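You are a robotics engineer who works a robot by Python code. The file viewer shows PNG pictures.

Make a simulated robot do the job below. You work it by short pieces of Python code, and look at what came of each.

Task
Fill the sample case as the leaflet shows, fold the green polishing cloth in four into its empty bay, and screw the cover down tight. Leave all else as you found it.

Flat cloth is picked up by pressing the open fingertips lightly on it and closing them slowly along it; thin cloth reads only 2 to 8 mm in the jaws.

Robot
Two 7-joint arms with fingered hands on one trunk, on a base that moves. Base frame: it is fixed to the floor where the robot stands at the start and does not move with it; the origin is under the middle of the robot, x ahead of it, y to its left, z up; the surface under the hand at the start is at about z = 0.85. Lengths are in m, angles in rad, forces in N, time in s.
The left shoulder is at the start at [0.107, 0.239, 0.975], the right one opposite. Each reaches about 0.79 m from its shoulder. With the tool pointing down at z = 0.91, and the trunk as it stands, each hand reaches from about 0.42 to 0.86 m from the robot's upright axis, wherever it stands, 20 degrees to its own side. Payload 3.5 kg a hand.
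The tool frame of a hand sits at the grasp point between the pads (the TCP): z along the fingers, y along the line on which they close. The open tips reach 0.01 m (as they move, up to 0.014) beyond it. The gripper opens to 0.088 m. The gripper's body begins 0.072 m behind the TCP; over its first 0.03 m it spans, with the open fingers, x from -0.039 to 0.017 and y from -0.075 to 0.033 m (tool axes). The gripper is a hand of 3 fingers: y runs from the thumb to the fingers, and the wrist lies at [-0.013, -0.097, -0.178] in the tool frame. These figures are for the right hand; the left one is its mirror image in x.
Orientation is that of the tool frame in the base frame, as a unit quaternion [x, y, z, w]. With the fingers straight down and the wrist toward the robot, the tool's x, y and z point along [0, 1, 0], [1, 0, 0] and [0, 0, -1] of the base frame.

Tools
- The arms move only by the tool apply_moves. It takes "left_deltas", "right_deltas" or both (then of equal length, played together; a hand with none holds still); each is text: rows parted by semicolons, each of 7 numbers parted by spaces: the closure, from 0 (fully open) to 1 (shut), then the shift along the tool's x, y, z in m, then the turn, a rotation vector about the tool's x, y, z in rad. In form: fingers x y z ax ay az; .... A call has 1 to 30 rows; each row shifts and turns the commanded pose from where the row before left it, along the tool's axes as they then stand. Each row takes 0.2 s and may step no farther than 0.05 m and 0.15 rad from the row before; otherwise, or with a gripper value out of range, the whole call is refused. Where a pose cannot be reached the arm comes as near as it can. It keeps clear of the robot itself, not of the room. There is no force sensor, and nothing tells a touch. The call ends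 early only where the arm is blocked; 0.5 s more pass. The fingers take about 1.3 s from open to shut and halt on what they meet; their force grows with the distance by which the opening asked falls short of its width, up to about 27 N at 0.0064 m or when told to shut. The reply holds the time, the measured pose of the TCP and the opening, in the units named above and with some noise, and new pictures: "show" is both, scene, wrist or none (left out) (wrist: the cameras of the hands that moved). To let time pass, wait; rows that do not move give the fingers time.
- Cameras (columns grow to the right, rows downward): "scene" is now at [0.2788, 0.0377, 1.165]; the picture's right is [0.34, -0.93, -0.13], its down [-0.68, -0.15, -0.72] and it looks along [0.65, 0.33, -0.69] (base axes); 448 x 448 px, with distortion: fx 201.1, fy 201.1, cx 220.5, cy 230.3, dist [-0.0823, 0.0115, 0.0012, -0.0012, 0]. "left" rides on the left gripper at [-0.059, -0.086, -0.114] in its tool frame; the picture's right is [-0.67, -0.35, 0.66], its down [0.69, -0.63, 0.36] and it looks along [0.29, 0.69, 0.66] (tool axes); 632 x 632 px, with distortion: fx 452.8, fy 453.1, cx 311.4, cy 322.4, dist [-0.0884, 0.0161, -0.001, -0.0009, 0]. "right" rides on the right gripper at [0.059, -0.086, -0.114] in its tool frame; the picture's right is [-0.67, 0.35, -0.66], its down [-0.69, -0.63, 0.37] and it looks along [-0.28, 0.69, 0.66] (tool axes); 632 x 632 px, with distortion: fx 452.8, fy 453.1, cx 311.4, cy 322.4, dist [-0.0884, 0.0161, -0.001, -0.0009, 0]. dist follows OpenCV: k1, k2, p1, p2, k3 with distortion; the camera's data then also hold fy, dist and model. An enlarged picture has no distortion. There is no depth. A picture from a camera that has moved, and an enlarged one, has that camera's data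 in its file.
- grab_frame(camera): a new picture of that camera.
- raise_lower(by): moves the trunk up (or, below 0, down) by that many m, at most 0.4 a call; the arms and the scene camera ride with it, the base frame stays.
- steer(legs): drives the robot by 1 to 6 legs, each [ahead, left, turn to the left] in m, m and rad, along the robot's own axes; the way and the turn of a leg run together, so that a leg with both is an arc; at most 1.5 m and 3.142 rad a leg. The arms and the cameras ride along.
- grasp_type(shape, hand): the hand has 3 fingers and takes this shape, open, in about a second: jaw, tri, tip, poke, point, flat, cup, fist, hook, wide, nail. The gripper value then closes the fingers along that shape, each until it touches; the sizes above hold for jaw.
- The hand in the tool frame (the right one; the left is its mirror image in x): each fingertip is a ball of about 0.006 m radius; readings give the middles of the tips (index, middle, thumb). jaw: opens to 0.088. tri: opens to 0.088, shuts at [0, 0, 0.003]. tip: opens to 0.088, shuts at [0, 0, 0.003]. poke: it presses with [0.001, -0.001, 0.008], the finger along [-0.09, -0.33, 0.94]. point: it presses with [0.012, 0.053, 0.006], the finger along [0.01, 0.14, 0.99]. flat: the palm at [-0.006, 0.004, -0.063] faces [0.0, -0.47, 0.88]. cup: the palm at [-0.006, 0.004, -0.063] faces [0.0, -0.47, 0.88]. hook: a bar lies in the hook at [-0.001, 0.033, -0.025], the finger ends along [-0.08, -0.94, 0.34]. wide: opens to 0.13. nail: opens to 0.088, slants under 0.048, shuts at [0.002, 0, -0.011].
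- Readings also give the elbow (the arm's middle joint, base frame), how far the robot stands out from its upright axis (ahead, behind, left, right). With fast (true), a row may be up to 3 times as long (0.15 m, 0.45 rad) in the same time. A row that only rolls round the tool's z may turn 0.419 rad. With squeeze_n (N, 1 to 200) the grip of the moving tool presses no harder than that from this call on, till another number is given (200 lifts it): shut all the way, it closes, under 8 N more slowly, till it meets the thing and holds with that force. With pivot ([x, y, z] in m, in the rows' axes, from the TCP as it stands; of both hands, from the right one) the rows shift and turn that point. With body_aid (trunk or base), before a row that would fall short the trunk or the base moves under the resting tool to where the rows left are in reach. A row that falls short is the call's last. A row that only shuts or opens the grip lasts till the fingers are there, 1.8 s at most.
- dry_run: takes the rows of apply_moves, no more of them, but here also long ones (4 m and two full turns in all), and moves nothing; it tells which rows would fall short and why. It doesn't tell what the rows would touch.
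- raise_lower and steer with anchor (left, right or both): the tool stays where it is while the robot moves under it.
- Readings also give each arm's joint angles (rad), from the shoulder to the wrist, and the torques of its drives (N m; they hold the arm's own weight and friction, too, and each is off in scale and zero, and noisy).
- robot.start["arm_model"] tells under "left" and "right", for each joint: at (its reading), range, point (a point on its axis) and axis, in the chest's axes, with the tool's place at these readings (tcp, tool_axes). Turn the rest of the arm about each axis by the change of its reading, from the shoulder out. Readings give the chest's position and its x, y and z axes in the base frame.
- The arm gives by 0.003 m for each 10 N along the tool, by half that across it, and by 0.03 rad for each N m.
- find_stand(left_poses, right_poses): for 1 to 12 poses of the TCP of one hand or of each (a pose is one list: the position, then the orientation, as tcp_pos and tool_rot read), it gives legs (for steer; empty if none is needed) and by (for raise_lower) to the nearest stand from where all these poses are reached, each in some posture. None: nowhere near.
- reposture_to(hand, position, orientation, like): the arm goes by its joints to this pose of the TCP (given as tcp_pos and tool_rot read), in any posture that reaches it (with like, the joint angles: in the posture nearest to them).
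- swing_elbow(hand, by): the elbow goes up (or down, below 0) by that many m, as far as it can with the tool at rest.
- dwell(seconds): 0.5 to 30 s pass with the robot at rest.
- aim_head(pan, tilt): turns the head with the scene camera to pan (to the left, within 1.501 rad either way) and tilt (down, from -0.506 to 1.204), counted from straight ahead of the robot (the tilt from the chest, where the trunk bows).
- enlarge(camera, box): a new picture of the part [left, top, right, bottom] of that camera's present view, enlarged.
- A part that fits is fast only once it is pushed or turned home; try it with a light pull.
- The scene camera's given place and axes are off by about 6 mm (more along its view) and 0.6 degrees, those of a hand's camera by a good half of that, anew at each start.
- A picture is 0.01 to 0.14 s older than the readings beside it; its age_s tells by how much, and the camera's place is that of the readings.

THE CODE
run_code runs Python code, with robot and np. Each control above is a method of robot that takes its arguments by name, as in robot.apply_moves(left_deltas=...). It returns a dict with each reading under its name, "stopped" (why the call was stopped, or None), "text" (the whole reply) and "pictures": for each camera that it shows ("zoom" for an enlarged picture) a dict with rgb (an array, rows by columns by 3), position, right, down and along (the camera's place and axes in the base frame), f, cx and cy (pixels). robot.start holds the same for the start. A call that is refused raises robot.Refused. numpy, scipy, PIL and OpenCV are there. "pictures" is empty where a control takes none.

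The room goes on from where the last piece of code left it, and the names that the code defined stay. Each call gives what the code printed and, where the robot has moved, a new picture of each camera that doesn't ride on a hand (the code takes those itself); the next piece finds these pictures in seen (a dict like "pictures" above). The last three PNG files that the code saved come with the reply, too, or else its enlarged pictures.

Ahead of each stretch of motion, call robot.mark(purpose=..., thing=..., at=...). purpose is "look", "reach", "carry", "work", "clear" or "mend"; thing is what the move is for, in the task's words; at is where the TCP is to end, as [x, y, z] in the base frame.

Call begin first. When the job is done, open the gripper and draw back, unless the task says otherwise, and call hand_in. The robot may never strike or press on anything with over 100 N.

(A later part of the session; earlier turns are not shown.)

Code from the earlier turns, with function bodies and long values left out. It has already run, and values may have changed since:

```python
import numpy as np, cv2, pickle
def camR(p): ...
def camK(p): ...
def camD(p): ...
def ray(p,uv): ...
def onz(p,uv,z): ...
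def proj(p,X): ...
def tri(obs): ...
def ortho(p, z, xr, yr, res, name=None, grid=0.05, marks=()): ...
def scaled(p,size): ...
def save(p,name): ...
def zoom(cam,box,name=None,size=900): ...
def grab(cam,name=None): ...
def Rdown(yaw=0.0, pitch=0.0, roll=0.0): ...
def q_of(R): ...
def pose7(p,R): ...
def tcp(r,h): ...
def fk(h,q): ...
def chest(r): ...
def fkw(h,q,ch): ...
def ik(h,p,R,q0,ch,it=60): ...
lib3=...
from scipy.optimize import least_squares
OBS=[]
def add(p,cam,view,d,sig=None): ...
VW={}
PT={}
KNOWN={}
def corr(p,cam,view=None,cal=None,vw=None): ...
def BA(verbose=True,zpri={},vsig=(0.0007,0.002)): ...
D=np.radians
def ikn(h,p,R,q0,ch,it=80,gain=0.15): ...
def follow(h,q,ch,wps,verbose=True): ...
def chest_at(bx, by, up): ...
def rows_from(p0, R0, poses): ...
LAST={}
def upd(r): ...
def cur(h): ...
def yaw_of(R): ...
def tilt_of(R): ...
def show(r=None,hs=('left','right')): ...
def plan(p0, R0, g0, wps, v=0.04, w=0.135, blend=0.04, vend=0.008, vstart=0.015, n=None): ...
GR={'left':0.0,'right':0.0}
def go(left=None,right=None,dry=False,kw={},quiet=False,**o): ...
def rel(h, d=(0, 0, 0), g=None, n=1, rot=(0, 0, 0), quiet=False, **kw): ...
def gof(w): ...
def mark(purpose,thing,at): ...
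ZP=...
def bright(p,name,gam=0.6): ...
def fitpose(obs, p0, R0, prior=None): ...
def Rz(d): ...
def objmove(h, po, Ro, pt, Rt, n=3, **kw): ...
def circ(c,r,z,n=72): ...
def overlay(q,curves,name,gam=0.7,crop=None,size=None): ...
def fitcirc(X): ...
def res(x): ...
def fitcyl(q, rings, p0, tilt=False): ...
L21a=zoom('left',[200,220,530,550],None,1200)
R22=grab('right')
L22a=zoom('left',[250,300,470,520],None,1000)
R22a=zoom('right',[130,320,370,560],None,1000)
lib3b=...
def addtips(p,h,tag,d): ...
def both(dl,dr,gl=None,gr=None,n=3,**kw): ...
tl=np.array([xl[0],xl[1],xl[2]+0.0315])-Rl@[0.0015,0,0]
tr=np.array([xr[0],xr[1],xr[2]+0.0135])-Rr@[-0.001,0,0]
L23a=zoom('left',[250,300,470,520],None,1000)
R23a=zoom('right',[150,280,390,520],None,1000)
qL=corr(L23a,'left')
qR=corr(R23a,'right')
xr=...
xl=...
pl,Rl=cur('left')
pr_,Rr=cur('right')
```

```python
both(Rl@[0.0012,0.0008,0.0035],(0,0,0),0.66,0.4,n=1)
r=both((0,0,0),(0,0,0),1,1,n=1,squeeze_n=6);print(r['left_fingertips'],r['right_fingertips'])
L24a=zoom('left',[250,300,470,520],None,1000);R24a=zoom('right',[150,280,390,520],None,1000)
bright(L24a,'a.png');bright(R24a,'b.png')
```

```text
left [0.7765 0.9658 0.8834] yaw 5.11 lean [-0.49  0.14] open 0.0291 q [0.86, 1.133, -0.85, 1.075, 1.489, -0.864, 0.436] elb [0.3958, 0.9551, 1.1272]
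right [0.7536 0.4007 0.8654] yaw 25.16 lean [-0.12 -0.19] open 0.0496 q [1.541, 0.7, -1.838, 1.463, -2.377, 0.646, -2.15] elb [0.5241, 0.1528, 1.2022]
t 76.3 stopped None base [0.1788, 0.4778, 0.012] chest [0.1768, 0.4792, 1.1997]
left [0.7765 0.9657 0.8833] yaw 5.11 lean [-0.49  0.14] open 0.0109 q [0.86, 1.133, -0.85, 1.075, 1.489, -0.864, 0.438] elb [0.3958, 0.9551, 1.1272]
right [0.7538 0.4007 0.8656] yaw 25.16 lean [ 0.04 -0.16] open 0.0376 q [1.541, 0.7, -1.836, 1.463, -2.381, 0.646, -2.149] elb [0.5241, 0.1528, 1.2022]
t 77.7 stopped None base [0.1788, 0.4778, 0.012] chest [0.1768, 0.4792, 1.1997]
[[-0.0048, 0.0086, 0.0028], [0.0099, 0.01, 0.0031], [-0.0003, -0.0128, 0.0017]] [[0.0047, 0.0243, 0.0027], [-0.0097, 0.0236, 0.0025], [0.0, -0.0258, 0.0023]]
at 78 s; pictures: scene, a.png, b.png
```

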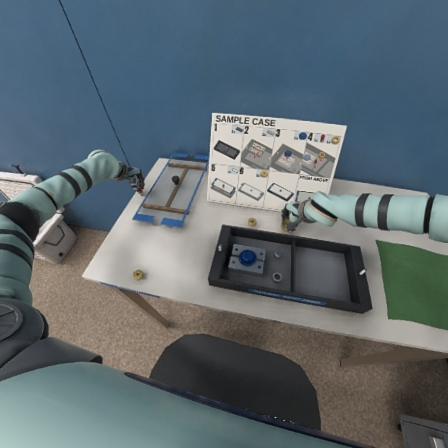

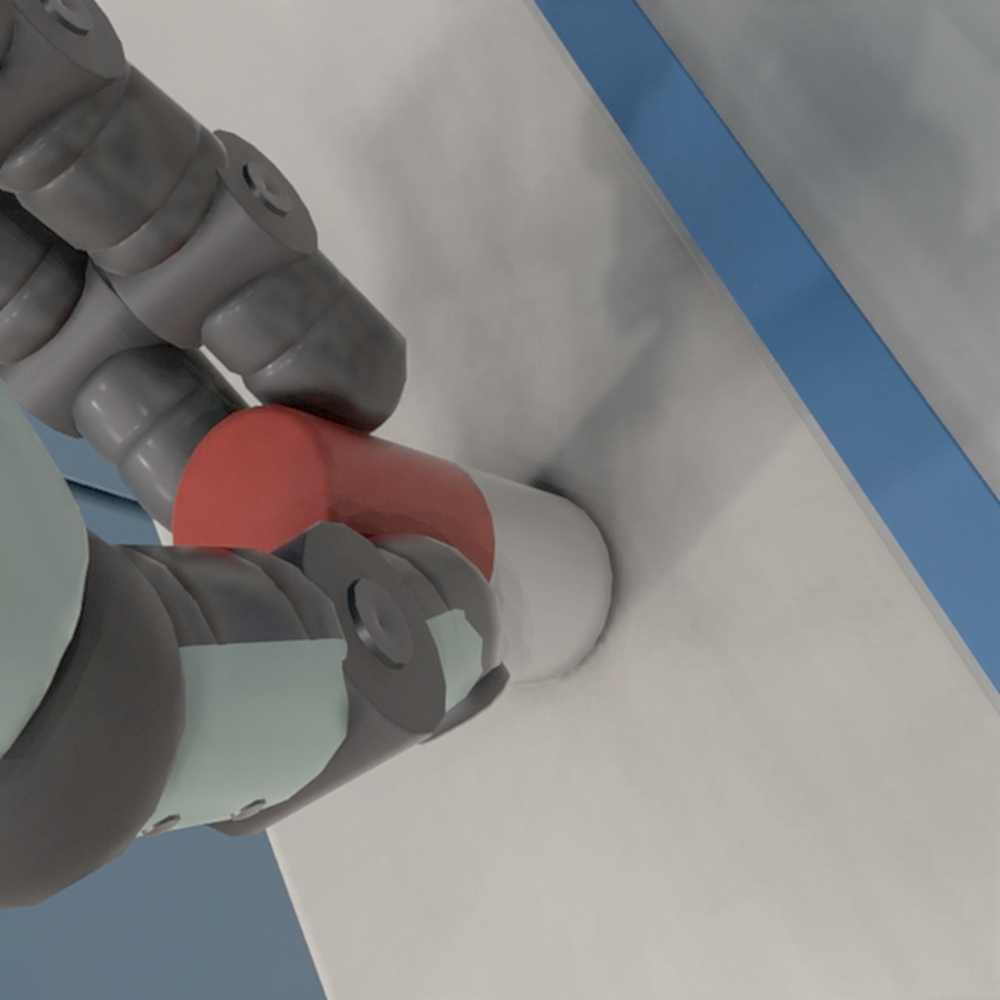

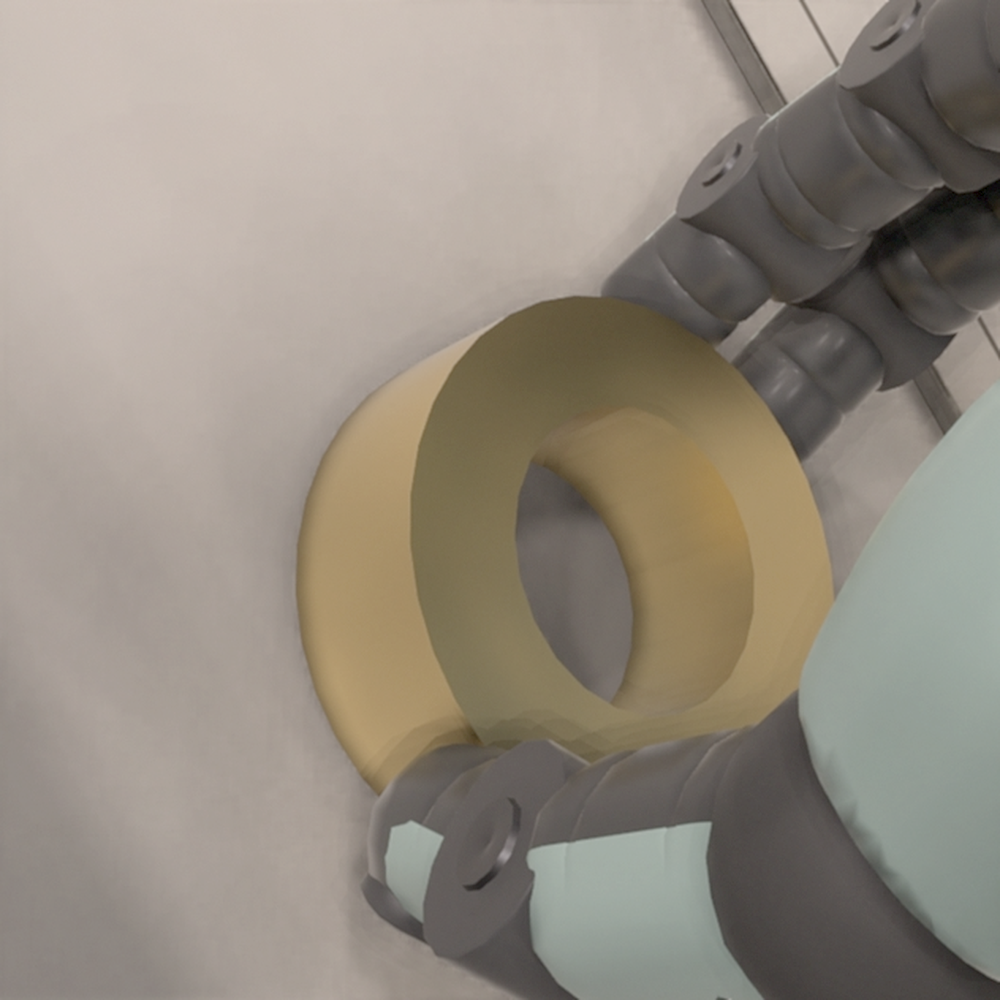

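```python
pl,Rl=cur('left');pr_,Rr=cur('right');pg=PT['peg']
mark('carry','brass ring and red pin',(pg[0],pg[1],0.872))
WLm=[(1,(pl[0],pl[1],0.975),Rdown(D(5))),(1,(0.62,0.74,0.985),Rdown(D(-15)))]
WRm=[(1,(pr_[0],pr_[1],0.945),Rdown(D(25))),(1,(pg[0]+0.005,pg[1],0.95),Rdown(D(28))),(1,(pg[0],pg[1],0.899),Rdown(D(28)))]
go(left=WLm,right=WRm,v=0.033,blend=0.025)
R25=grab('right');bright(R25,'c.png')
R25a=zoom('right',[130,260,410,540],None,1100);bright(R25a,'a.png')
S25=zoom('scene',[240,225,310,295],None,1000);bright(S25,'b.png')
```

```text
left [0.6187 0.738  0.9847] yaw -14.79 lean [ 0.39 -0.13] open 0.01 q [0.833, 1.45, -0.834, 2.25, 1.304, -1.194, 1.213] elb [0.3421, 0.9945, 1.1932]
right [0.6255 0.4215 0.9003] yaw 27.99 lean [-0.04  0.16] open 0.0375 q [1.6, 0.84, -1.845, 2.044, -2.8, 0.993, -1.848] elb [0.5123, 0.1232, 1.2333]
t 80.8 stopped None base [0.1788, 0.4778, 0.014] chest [0.1767, 0.4783, 1.2003]
at 81 s; pictures: scene, c.png, a.png, b.png
```

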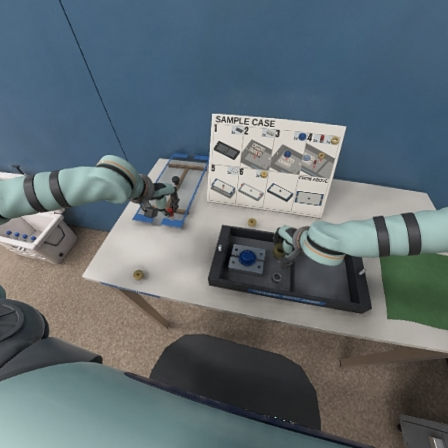

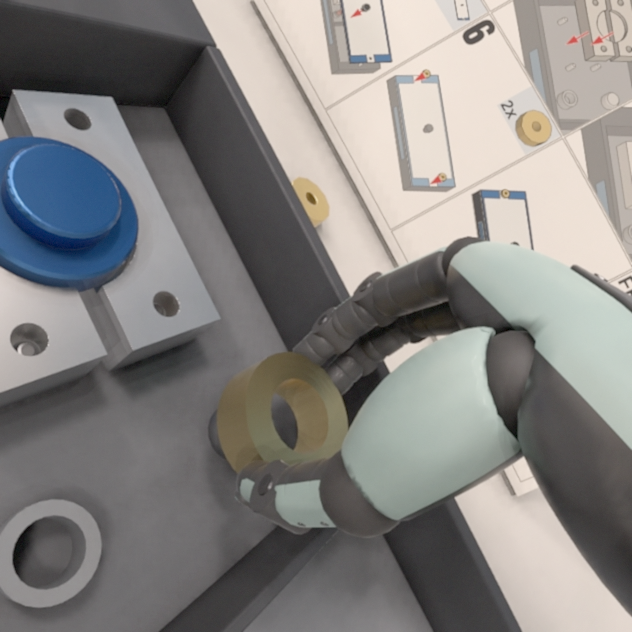

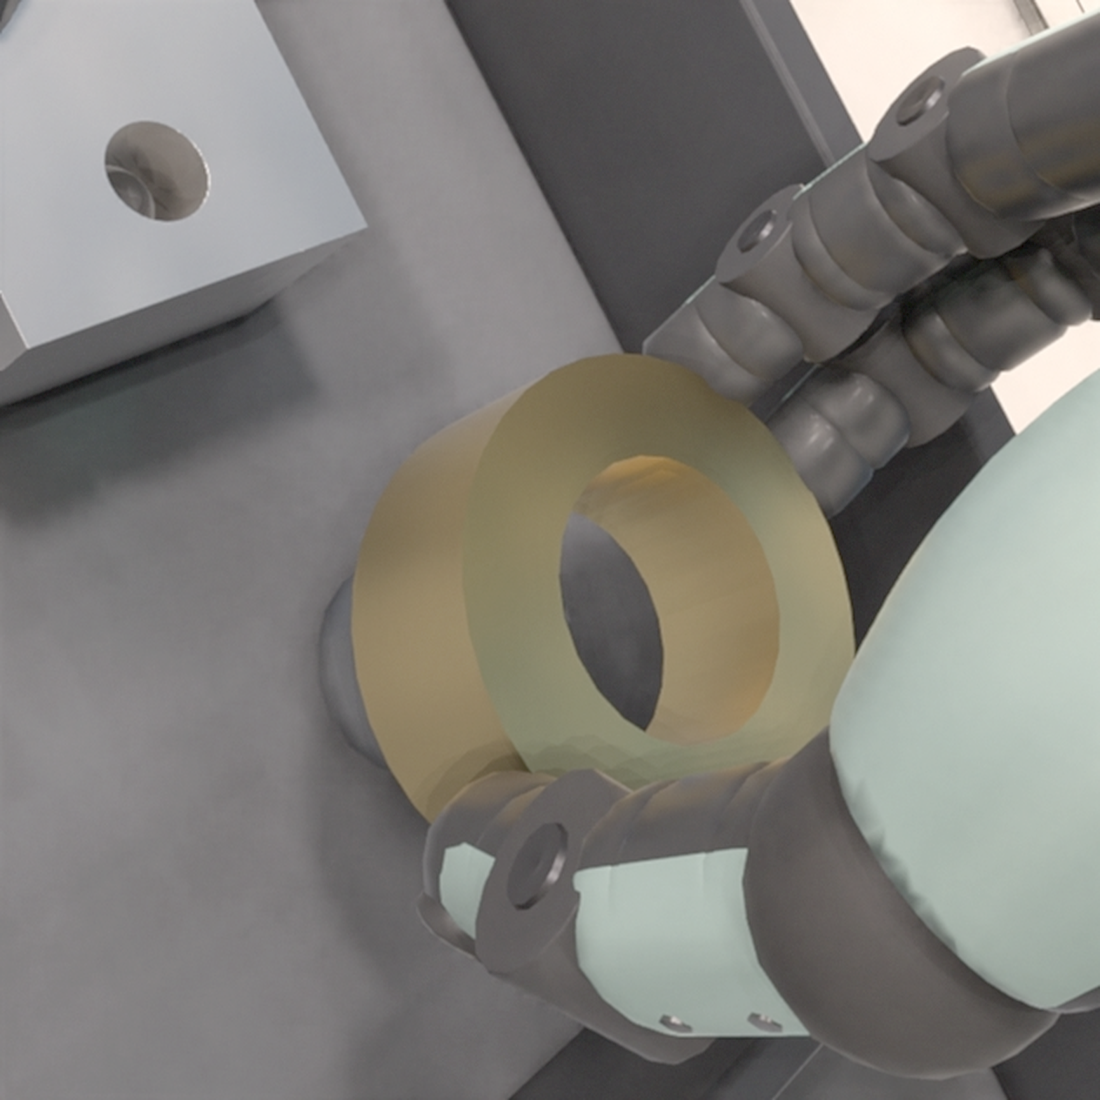

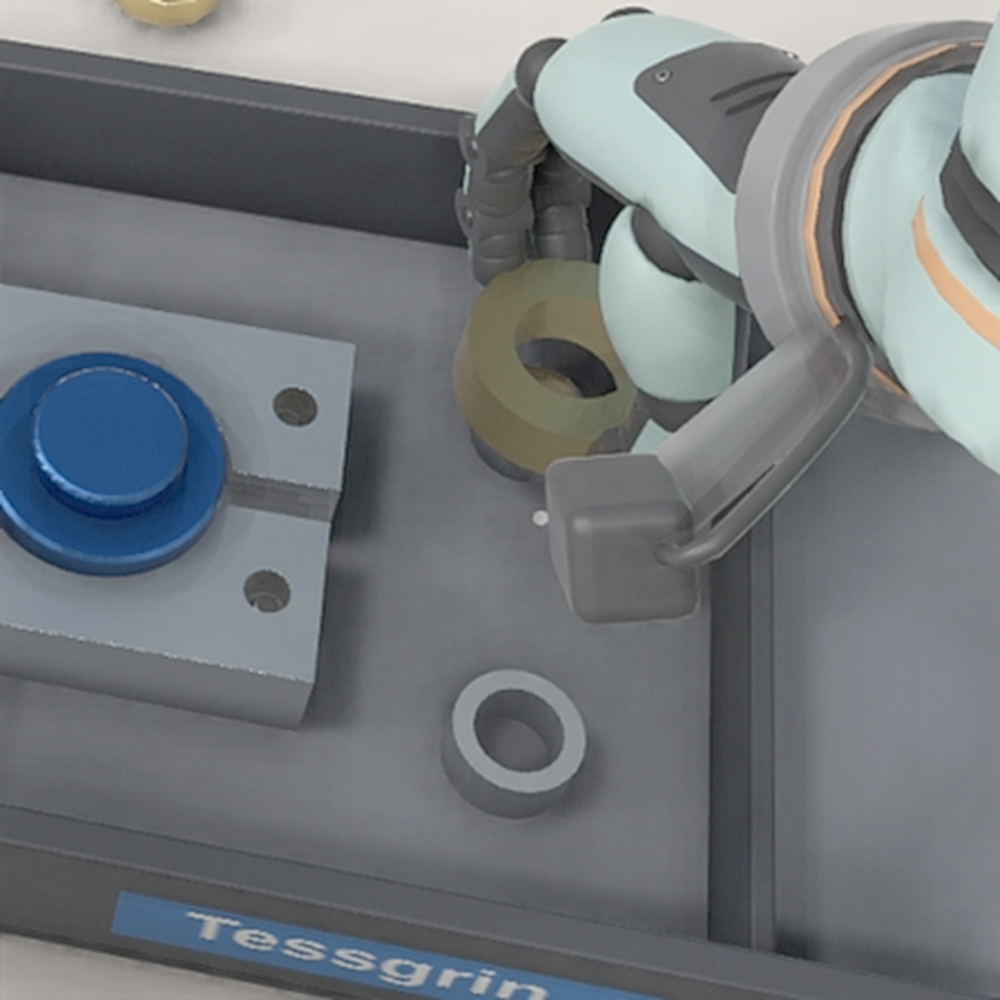

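```python
add(R25a,'right','R25',dict(kFR=(366,227),kR=(158,171),kNR=(27,347)),2)
add(S25,'scene','S25',dict(kFR=(355,346),kR=(295,407),kNR=(340,490),sock=(519,731),jR=(268,591)),2)
add(L21a,'left','L21',dict(kFR=(404,213),kR=(475,315),kNR=(633,239),jR=(810,390)),2)
add(R25,'right','R25',dict(sock=(49.3,553),jR=(29.5,339.5),nut2=(311,199),lf1=(327,108.5),lf2=(393,231)),0.8)
ZP[('kFR','kR','kNR','jR')]=0.0002
BA(zpri=ZP,vsig=(0.001,0.002),verbose=False)
for o in OBS:
    if o[2]=='R25':print(o[3],proj(corr(o[0],o[1],o[2]),PT[o[3]])-o[4])
q=corr(R25a,'right','R25');print(VW['R25'])
x=fitcyl(q,[(0.022,0.016,[(463,580),(480,460),(540,378),(620,353),(730,400),(810,490),(855,640),(485,690),(520,755)]),(0.012,0.016,[(560,580),(578,495),(650,455),(730,500),(779,620),(760,705),(690,744),(595,685)]),(0.022,0,[(352,620),(375,510),(430,440),(375,735),(420,810)]),(0.012,0,[(620,545),(655,600),(663,660),(648,725)])],(0.626,0.42,0.889),tilt=True)
print(PT['peg']-x[:3])
overlay(q,[circ(PT['peg'],0.011,0.8612),circ(PT['peg'],0.011,0.873)],'a.png')
```

```text
kFR [0.217  0.2782]
kR [-0.4754  0.0892]
kNR [0.3185 0.0838]
sock [ 0.0128 -0.0666]
jR [-0.2272 -0.0643]
nut2 [ 1.0643 -0.069 ]
lf1 [-0.2905  0.77  ]
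lf2 [-0.504  -0.7143]
[-0.0003  0.0003  0.0001 -0.0006 -0.0003 -0.0003]
cyl fit [0.625  0.4198 0.8873 0.012  0.0065] rms mm 0.25
[ 0.0023  0.0021 -0.0132]
at 81 s; pictures: a.png
```

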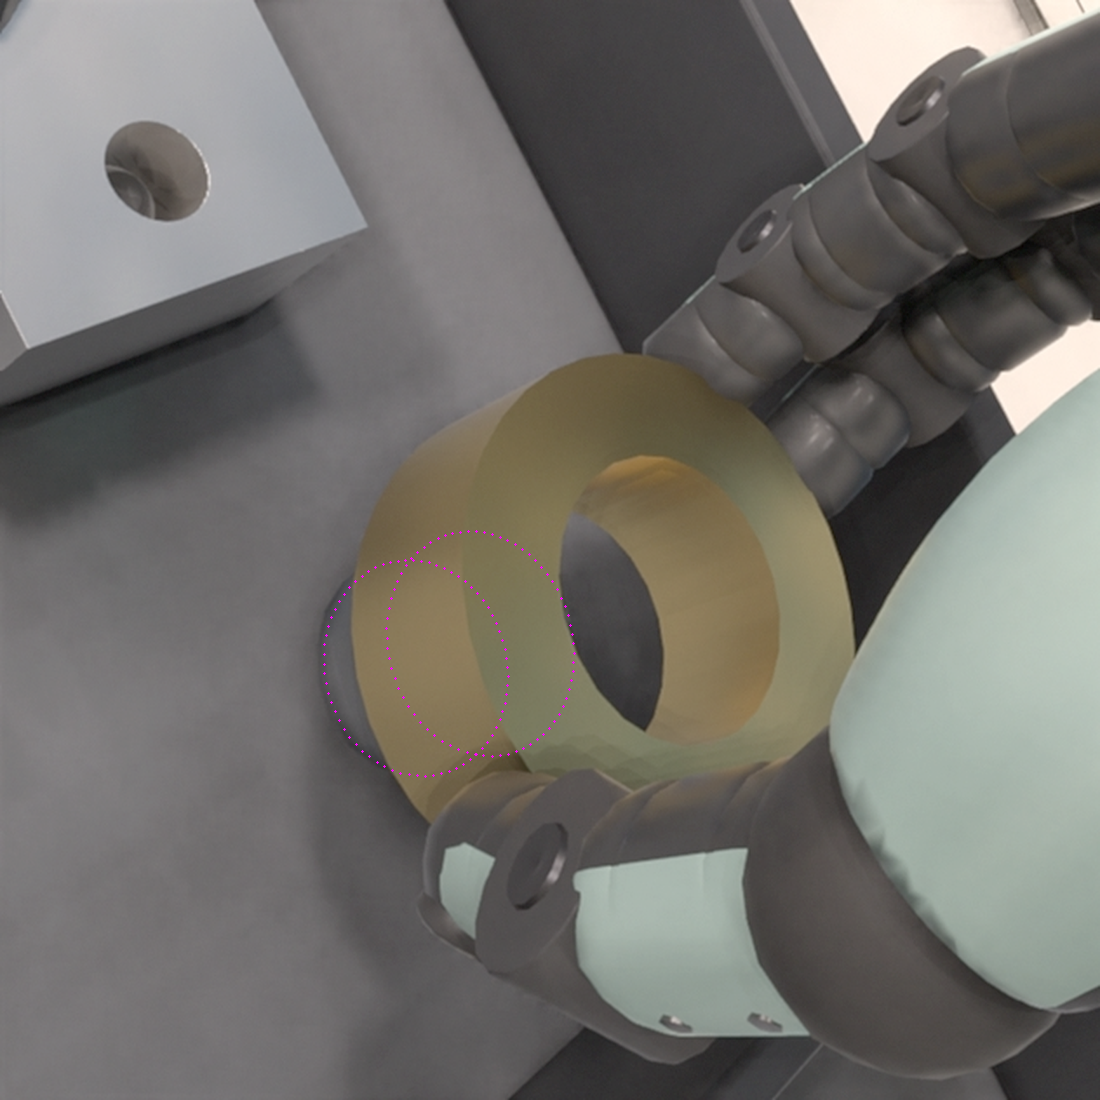

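```python
rel('right',d=(0.0022,0.002,-0.0105),n=2)
R26=grab('right');bright(R26,'c.png')
R26a=zoom('right',[130,260,410,540],None,1100);bright(R26a,'a.png')
```

```text
right [0.6282 0.4222 0.8868] yaw 27.99 lean [-0.04  0.16] open 0.0375 q [1.574, 0.82, -1.848, 2.011, -2.82, 0.983, -1.841] elb [0.5138, 0.1255, 1.2238]
t 81.5 stopped None base [0.1788, 0.4778, 0.012] chest [0.1768, 0.4784, 1.2003]
at 82 s; pictures: scene, c.png, a.png
```

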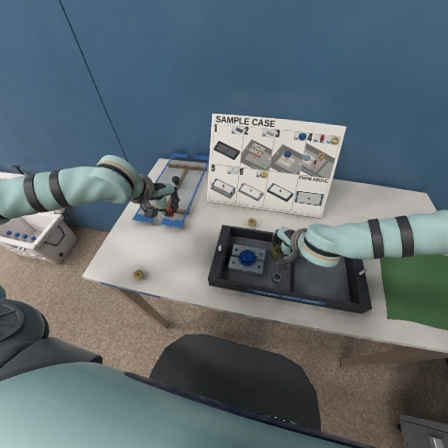

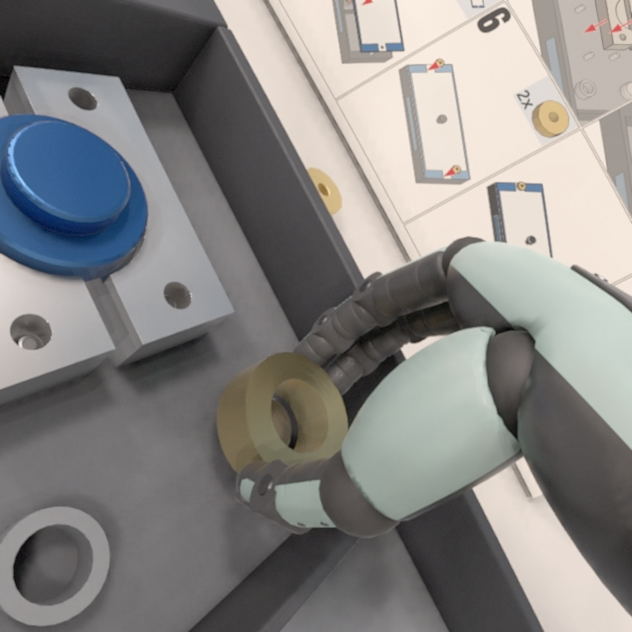

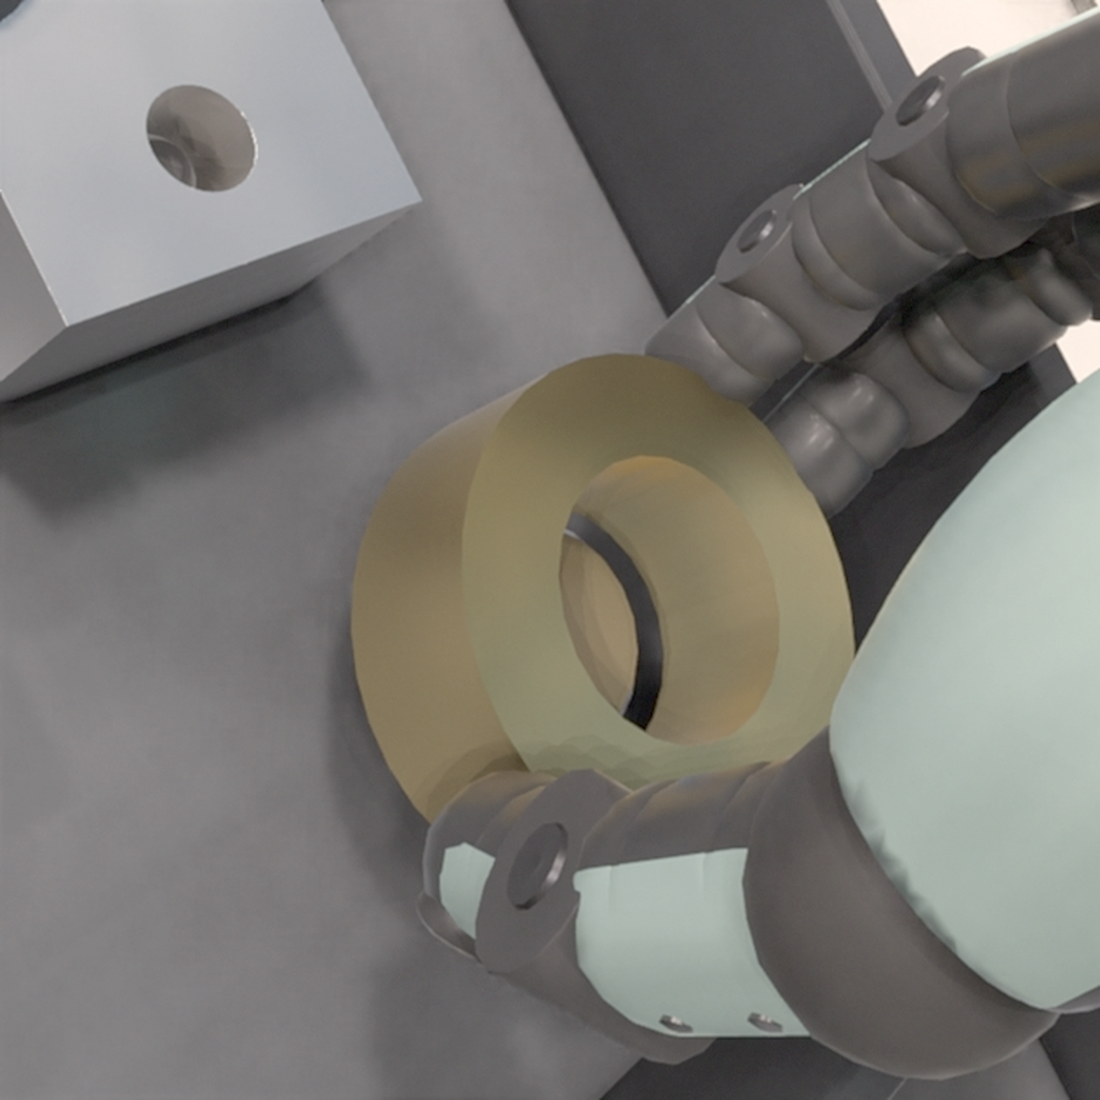

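```python
rel('right',d=(0,0,-0.0135),n=4);print(LAST['right_joint torques'])
R27a=zoom('right',[130,260,410,540],None,1100);bright(R27a,'a.png')
```

```text
right [0.6271 0.4247 0.8751] yaw 28.25 lean [0.79 0.2 ] open 0.0375 q [1.543, 0.798, -1.85, 1.99, -2.864, 0.984, -1.827] elb [0.5134, 0.1264, 1.2102]
t 82.8 stopped None base [0.1788, 0.4778, 0.012] chest [0.1743, 0.478, 1.201]
[12.42, 4.32, 5.07, -1.02, -0.4, 0.07, 0.19]
at 83 s; pictures: scene, a.png
```

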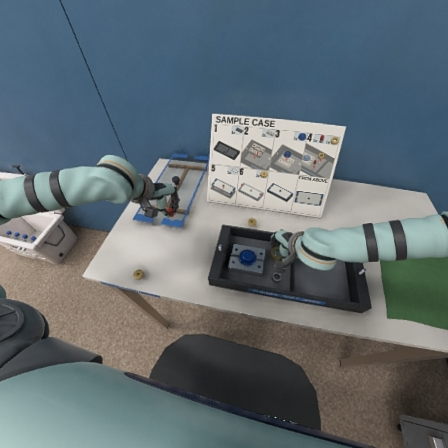

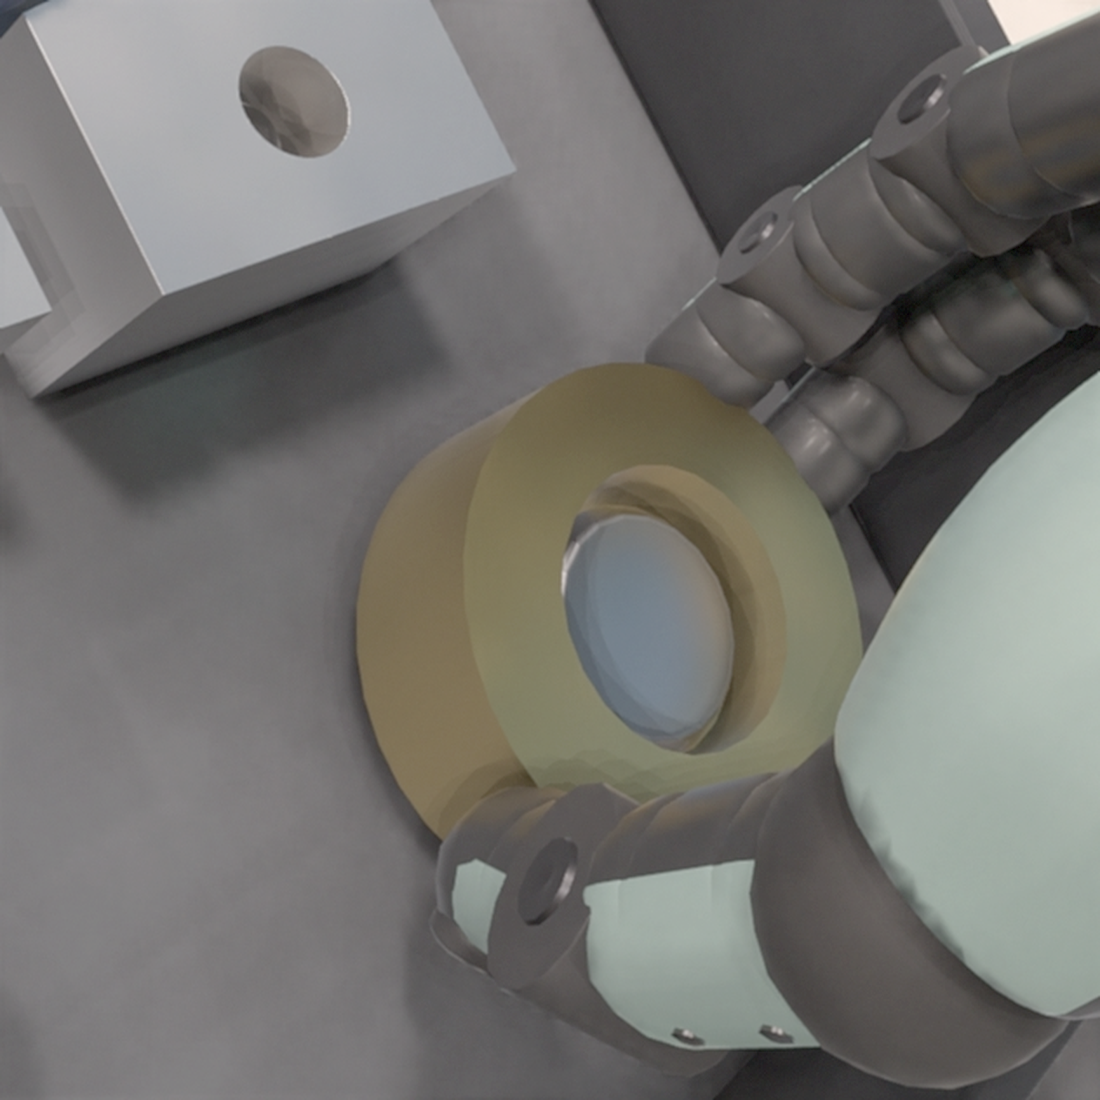

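```python
pr_,Rr=cur('right');pl,Rl=cur('left');sk=PT['sock']
mark('clear','brass ring',(pr_[0],pr_[1],0.96))
rel('right',g=0.44)
mark('carry','red pin',(sk[0],sk[1],0.892))
WRm=[(0.44,(pr_[0],pr_[1],0.965),Rdown(D(26))),(0.5,(0.66,0.16,1.0),Rdown(D(5)))]
WLm=[(1,(0.56,0.45,0.985),Rdown(D(-30))),(1,(sk[0],sk[1],0.915),Rdown(D(-30)))]
go(left=WLm,right=WRm,v=0.033,blend=0.03)
L28=grab('left');bright(L28,'c.png')
L28a=zoom('left',[260,320,470,530],None,1100);bright(L28a,'a.png')
S28=zoom('scene',[245,235,305,295],None,1000);bright(S28,'b.png')
```

```text
right [0.6241 0.4234 0.8773] yaw 28.15 lean [0.59 0.31] open 0.0473 q [1.538, 0.799, -1.85, 1.991, -2.869, 0.984, -1.824] elb [0.5154, 0.1258, 1.2119]
t 84.5 stopped None base [0.1788, 0.4778, 0.012] chest [0.1734, 0.4775, 1.1998]
left [0.5517 0.4207 0.9146] yaw -30.25 lean [-0.31  0.08] open 0.0102 q [1.152, 0.443, -1.278, 2.044, 1.068, -1.74, 1.765] elb [0.4985, 0.7665, 1.0773]
right [0.6656 0.1621 0.9982] yaw 4.95 lean [-0.58  0.22] open 0.0445 q [1.789, 1.56, -1.969, 2.063, -2.276, 0.787, -2.255] elb [0.3636, -0.0147, 1.3048]
t 88.5 stopped None base [0.1788, 0.4778, 0.012] chest [0.1757, 0.4764, 1.2002]
at 88 s; pictures: scene, c.png, a.png, b.png
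```

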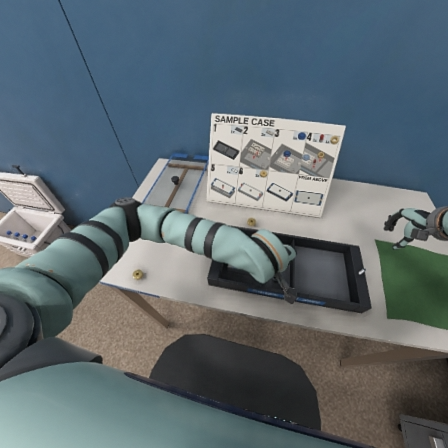

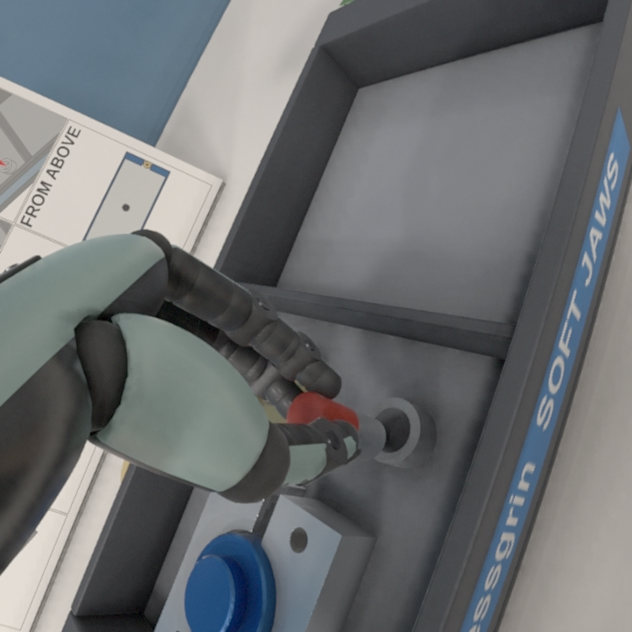

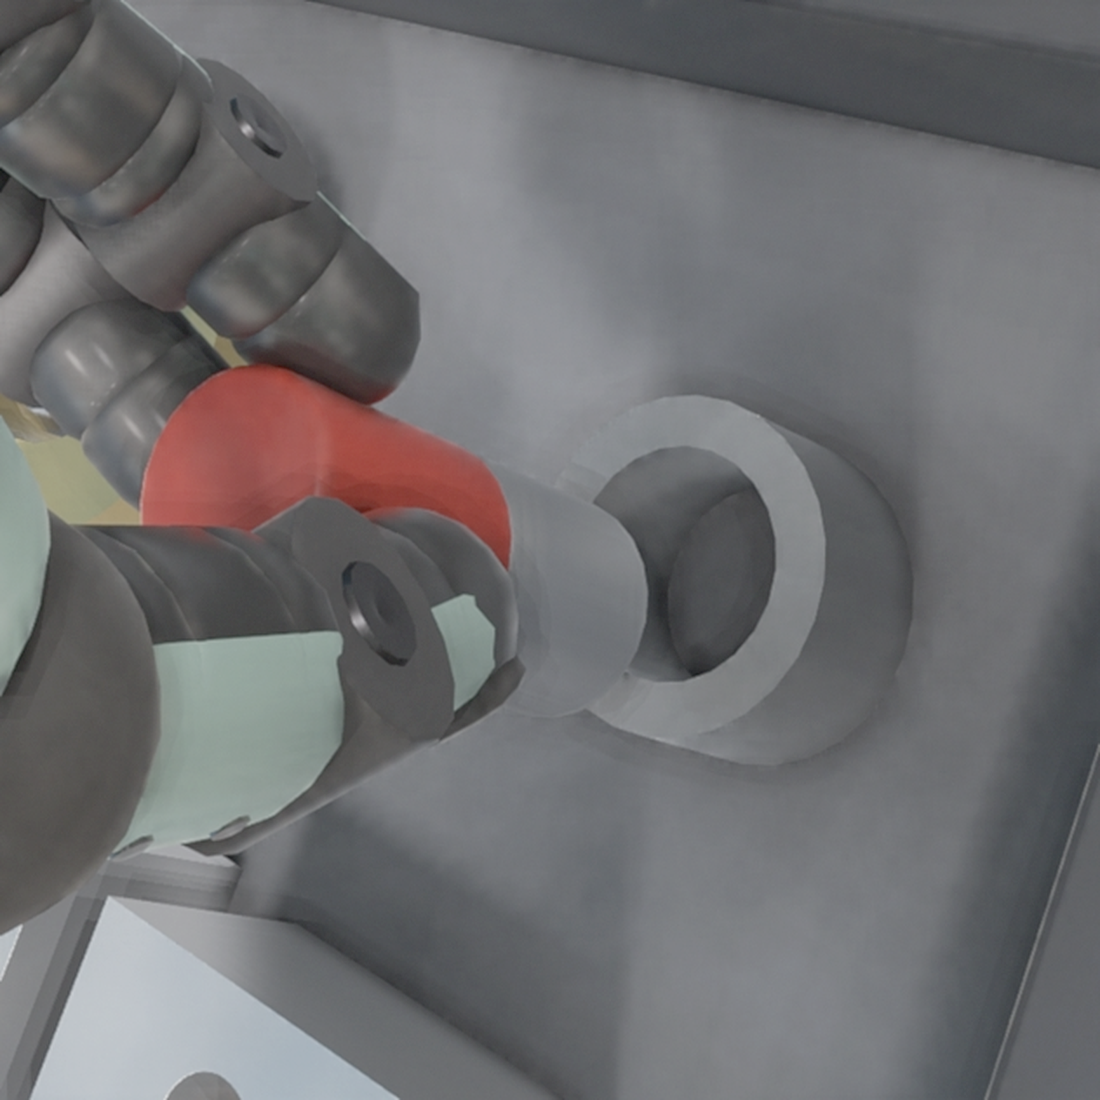

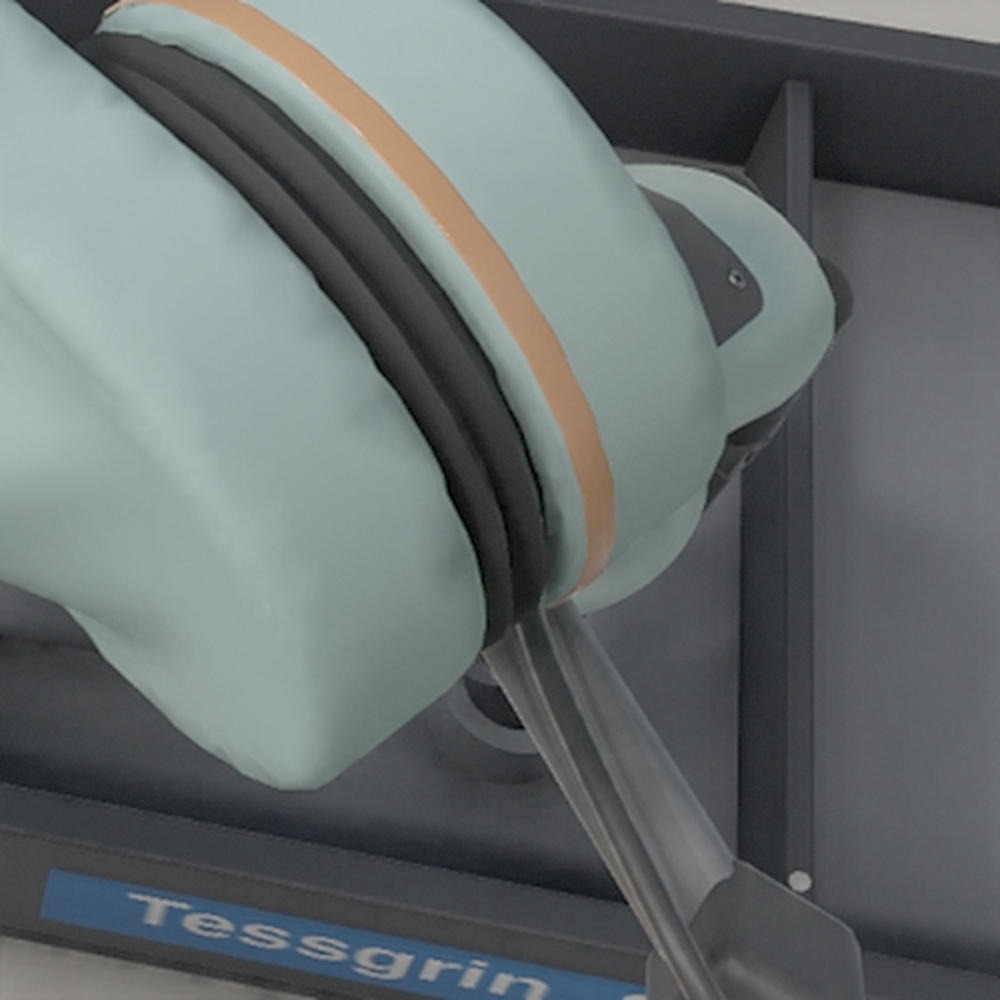

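```python
def fitpin(q,top,mid,bot,h='left'):
    pt,Rt=cur(h);gp=pt+Rt@[0.002,-0.001,0.003]
    def res(x):
        n=np.array([x[3],x[4],1.0]);n/=np.linalg.norm(n);o=[]
        for r,dz,pts in((0.0078,0.037,top),(0.0080,0.018,mid),(0.0078,0.001,bot)):
            if not pts:continue
            c=x[:3]+n*dz;d=np.atleast_2d(ray(q,np.array(pts,float)));t=((c-q['position'])@n)/(d@n)
            X=q['position']+d*t[:,None];o.append((np.linalg.norm(X-c,axis=1)-r)/0.0002)
        v=gp-x[:3];o.append((v-n*(v@n))/0.0008)
        return np.concatenate(o)
    s=least_squares(res,np.r_[pt-[0,0,0.031],0,0],x_scale=1e-3);print('pin',s.x,np.round(s.fun,1),'in tool',Rt.T@(s.x[:3]-pt));return s.x
q=corr(L28a,'left')
x=fitpin(q,[(140,515),(155,440),(195,387),(250,365),(305,385),(326,440)],[],[(600,505),(632,545),(647,600),(632,660),(590,706),(545,716)])
outer=[(620,413),(690,395),(760,418),(810,475),(826,555),(805,645),(755,710),(680,741),(615,725)]
inner=[(600,492),(640,459),(690,447),(740,470),(772,530),(768,595),(735,655),(680,681)]
for z in(0.874,0.875,0.876):print(z,fitcirc(onz(q,np.array(outer),z)),fitcirc(onz(q,np.array(inner),z)))
print(PT['sock'])
```

```text
pin [ 0.5514  0.4238  0.8843  0.0076 -0.0208] [-0.3  0.5  0.2 -0.7  0.5 -0.1  1.  -1.1  0.   0.3  0.5 -0.1  0.3 -0.4 -0. ] in tool [ 0.0026 -0.0017  0.0303]
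0.874 (array([0.5511, 0.4178]), np.float64(0.013043072513746725), np.float64(0.00010586781997098999)) (array([0.5511, 0.4179]), np.float64(0.008890703290336654), np.float64(7.093117519973774e-05))
0.875 (array([0.5504, 0.4178]), np.float64(0.012957578108464901), np.float64(0.00010517388023421184)) (array([0.5505, 0.4179]), np.float64(0.008832426730919975), np.float64(7.046623730774949e-05))
0.876 (array([0.5497, 0.4178]), np.float64(0.01287208370317898), np.float64(0.00010447994049741144)) (array([0.5498, 0.4178]), np.float64(0.00877415017148338), np.float64(7.000129941576408e-05))
[0.5508 0.418  0.875 ]
at 88 s; pictures: none, as the robot has not moved
```

```python
rel('left',d=(-0.0006,-0.0058,-0.006),rot=(-0.015,-0.005,0),n=2)
L29a=zoom('left',[260,320,470,530],None,1100);bright(L29a,'a.png')
```

```text
left [0.5505 0.4138 0.9071] yaw -30.41 lean [ 0.04 -0.77] open 0.0102 q [1.133, 0.428, -1.29, 2.032, 1.019, -1.716, 1.763] elb [0.4949, 0.7647, 1.0726]
t 89.3 stopped None base [0.1788, 0.4778, 0.012] chest [0.1756, 0.4762, 1.2002]
at 89 s; pictures: scene, a.png
```

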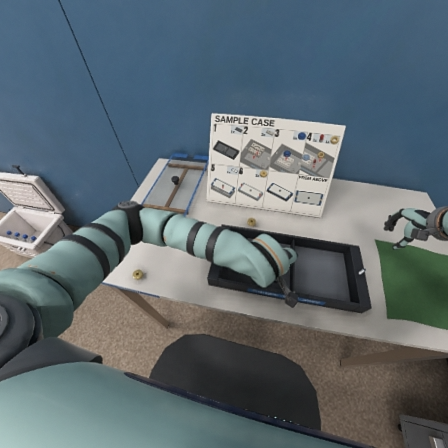

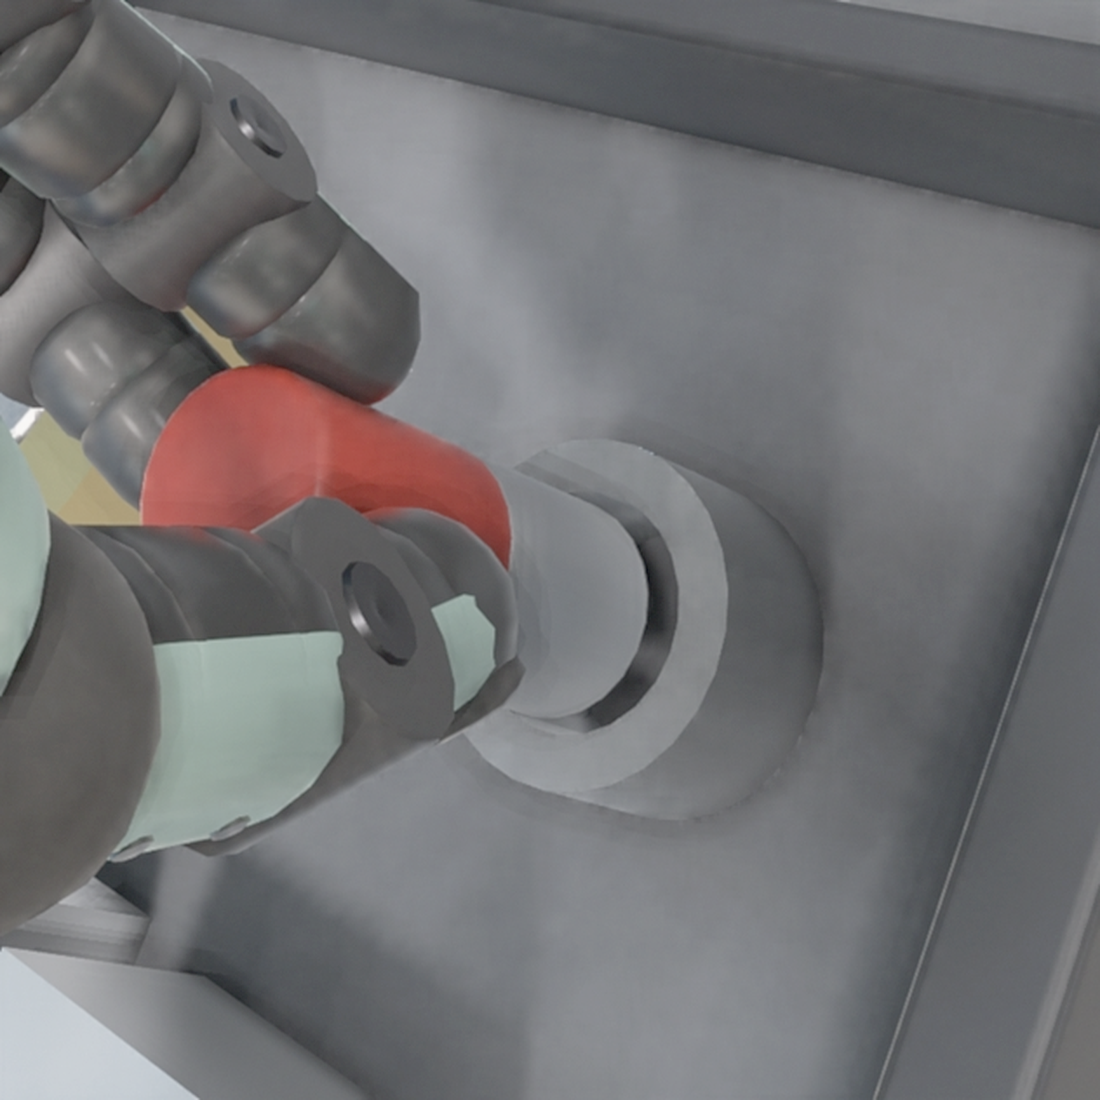

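```python
q=corr(L29a,'left')
x=fitpin(q,[(140,515),(155,440),(195,387),(250,365),(305,385),(326,440)],[],[(600,505),(632,545),(647,600),(632,660),(590,706),(545,716)])
outer=[(520,463),(590,439),(660,460),(710,520),(727,600),(708,690),(655,760),(580,792),(510,775)]
inner=[(600,493),(645,516),(672,560),(677,620),(655,680),(615,720),(580,732)]
for z in(0.874,0.875):print(z,fitcirc(onz(q,np.array(outer),z)),fitcirc(onz(q,np.array(inner),z)))
cc=fitcirc(onz(q,np.array(outer),0.8742))[0];d=np.r_[cc-x[:2],0];print(d)
```

```text
pin [ 0.551   0.417   0.8774 -0.0104 -0.0026] [-0.6  0.3  0.1 -0.6  0.4 -0.5  0.9 -1.1 -0.   0.2  0.5 -0.2 -0.1 -1.2 -0. ] in tool [ 0.0033 -0.0014  0.0296]
0.874 (array([0.5524, 0.4169]), np.float64(0.012928247407569093), np.float64(7.150803161874348e-05)) (array([0.5524, 0.4169]), np.float64(0.008836070489431058), np.float64(1.3758332414308203e-05))
0.875 (array([0.5517, 0.4169]), np.float64(0.012838591068996605), np.float64(7.10121292671482e-05)) (array([0.5516, 0.4168]), np.float64(0.008774793063189455), np.float64(1.3662919504099125e-05))
[ 0.0013 -0.0001  0.    ]
at 89 s; pictures: none, as the robot has not moved
```

```python
p0,R0_=cur('left')
rows=rows_from(p0,R0_,[(1,p0+[0.001,0,-z],R0_) for z in(0.001,0.004,0.008,0.012,0.0155)])
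r=upd(robot.apply_moves(left_deltas=rows));show(r,['left']);print(r['left_joint torques'])
L30a=zoom('left',[260,320,470,530],None,1100);bright(L30a,'a.png')
```

```text
left [0.5522 0.4149 0.8917] yaw -30.41 lean [ 0.04 -0.77] open 0.0102 q [1.108, 0.422, -1.309, 2.0, 0.969, -1.674, 1.738] elb [0.4911, 0.7643, 1.0663]
t 90.5 stopped None base [0.1788, 0.4778, 0.012] chest [0.1753, 0.4763, 1.2002]
[10.75, 0.82, 5.13, 1.79, -0.4, -0.07, -0.04]
at 90 s; pictures: scene, a.png
```

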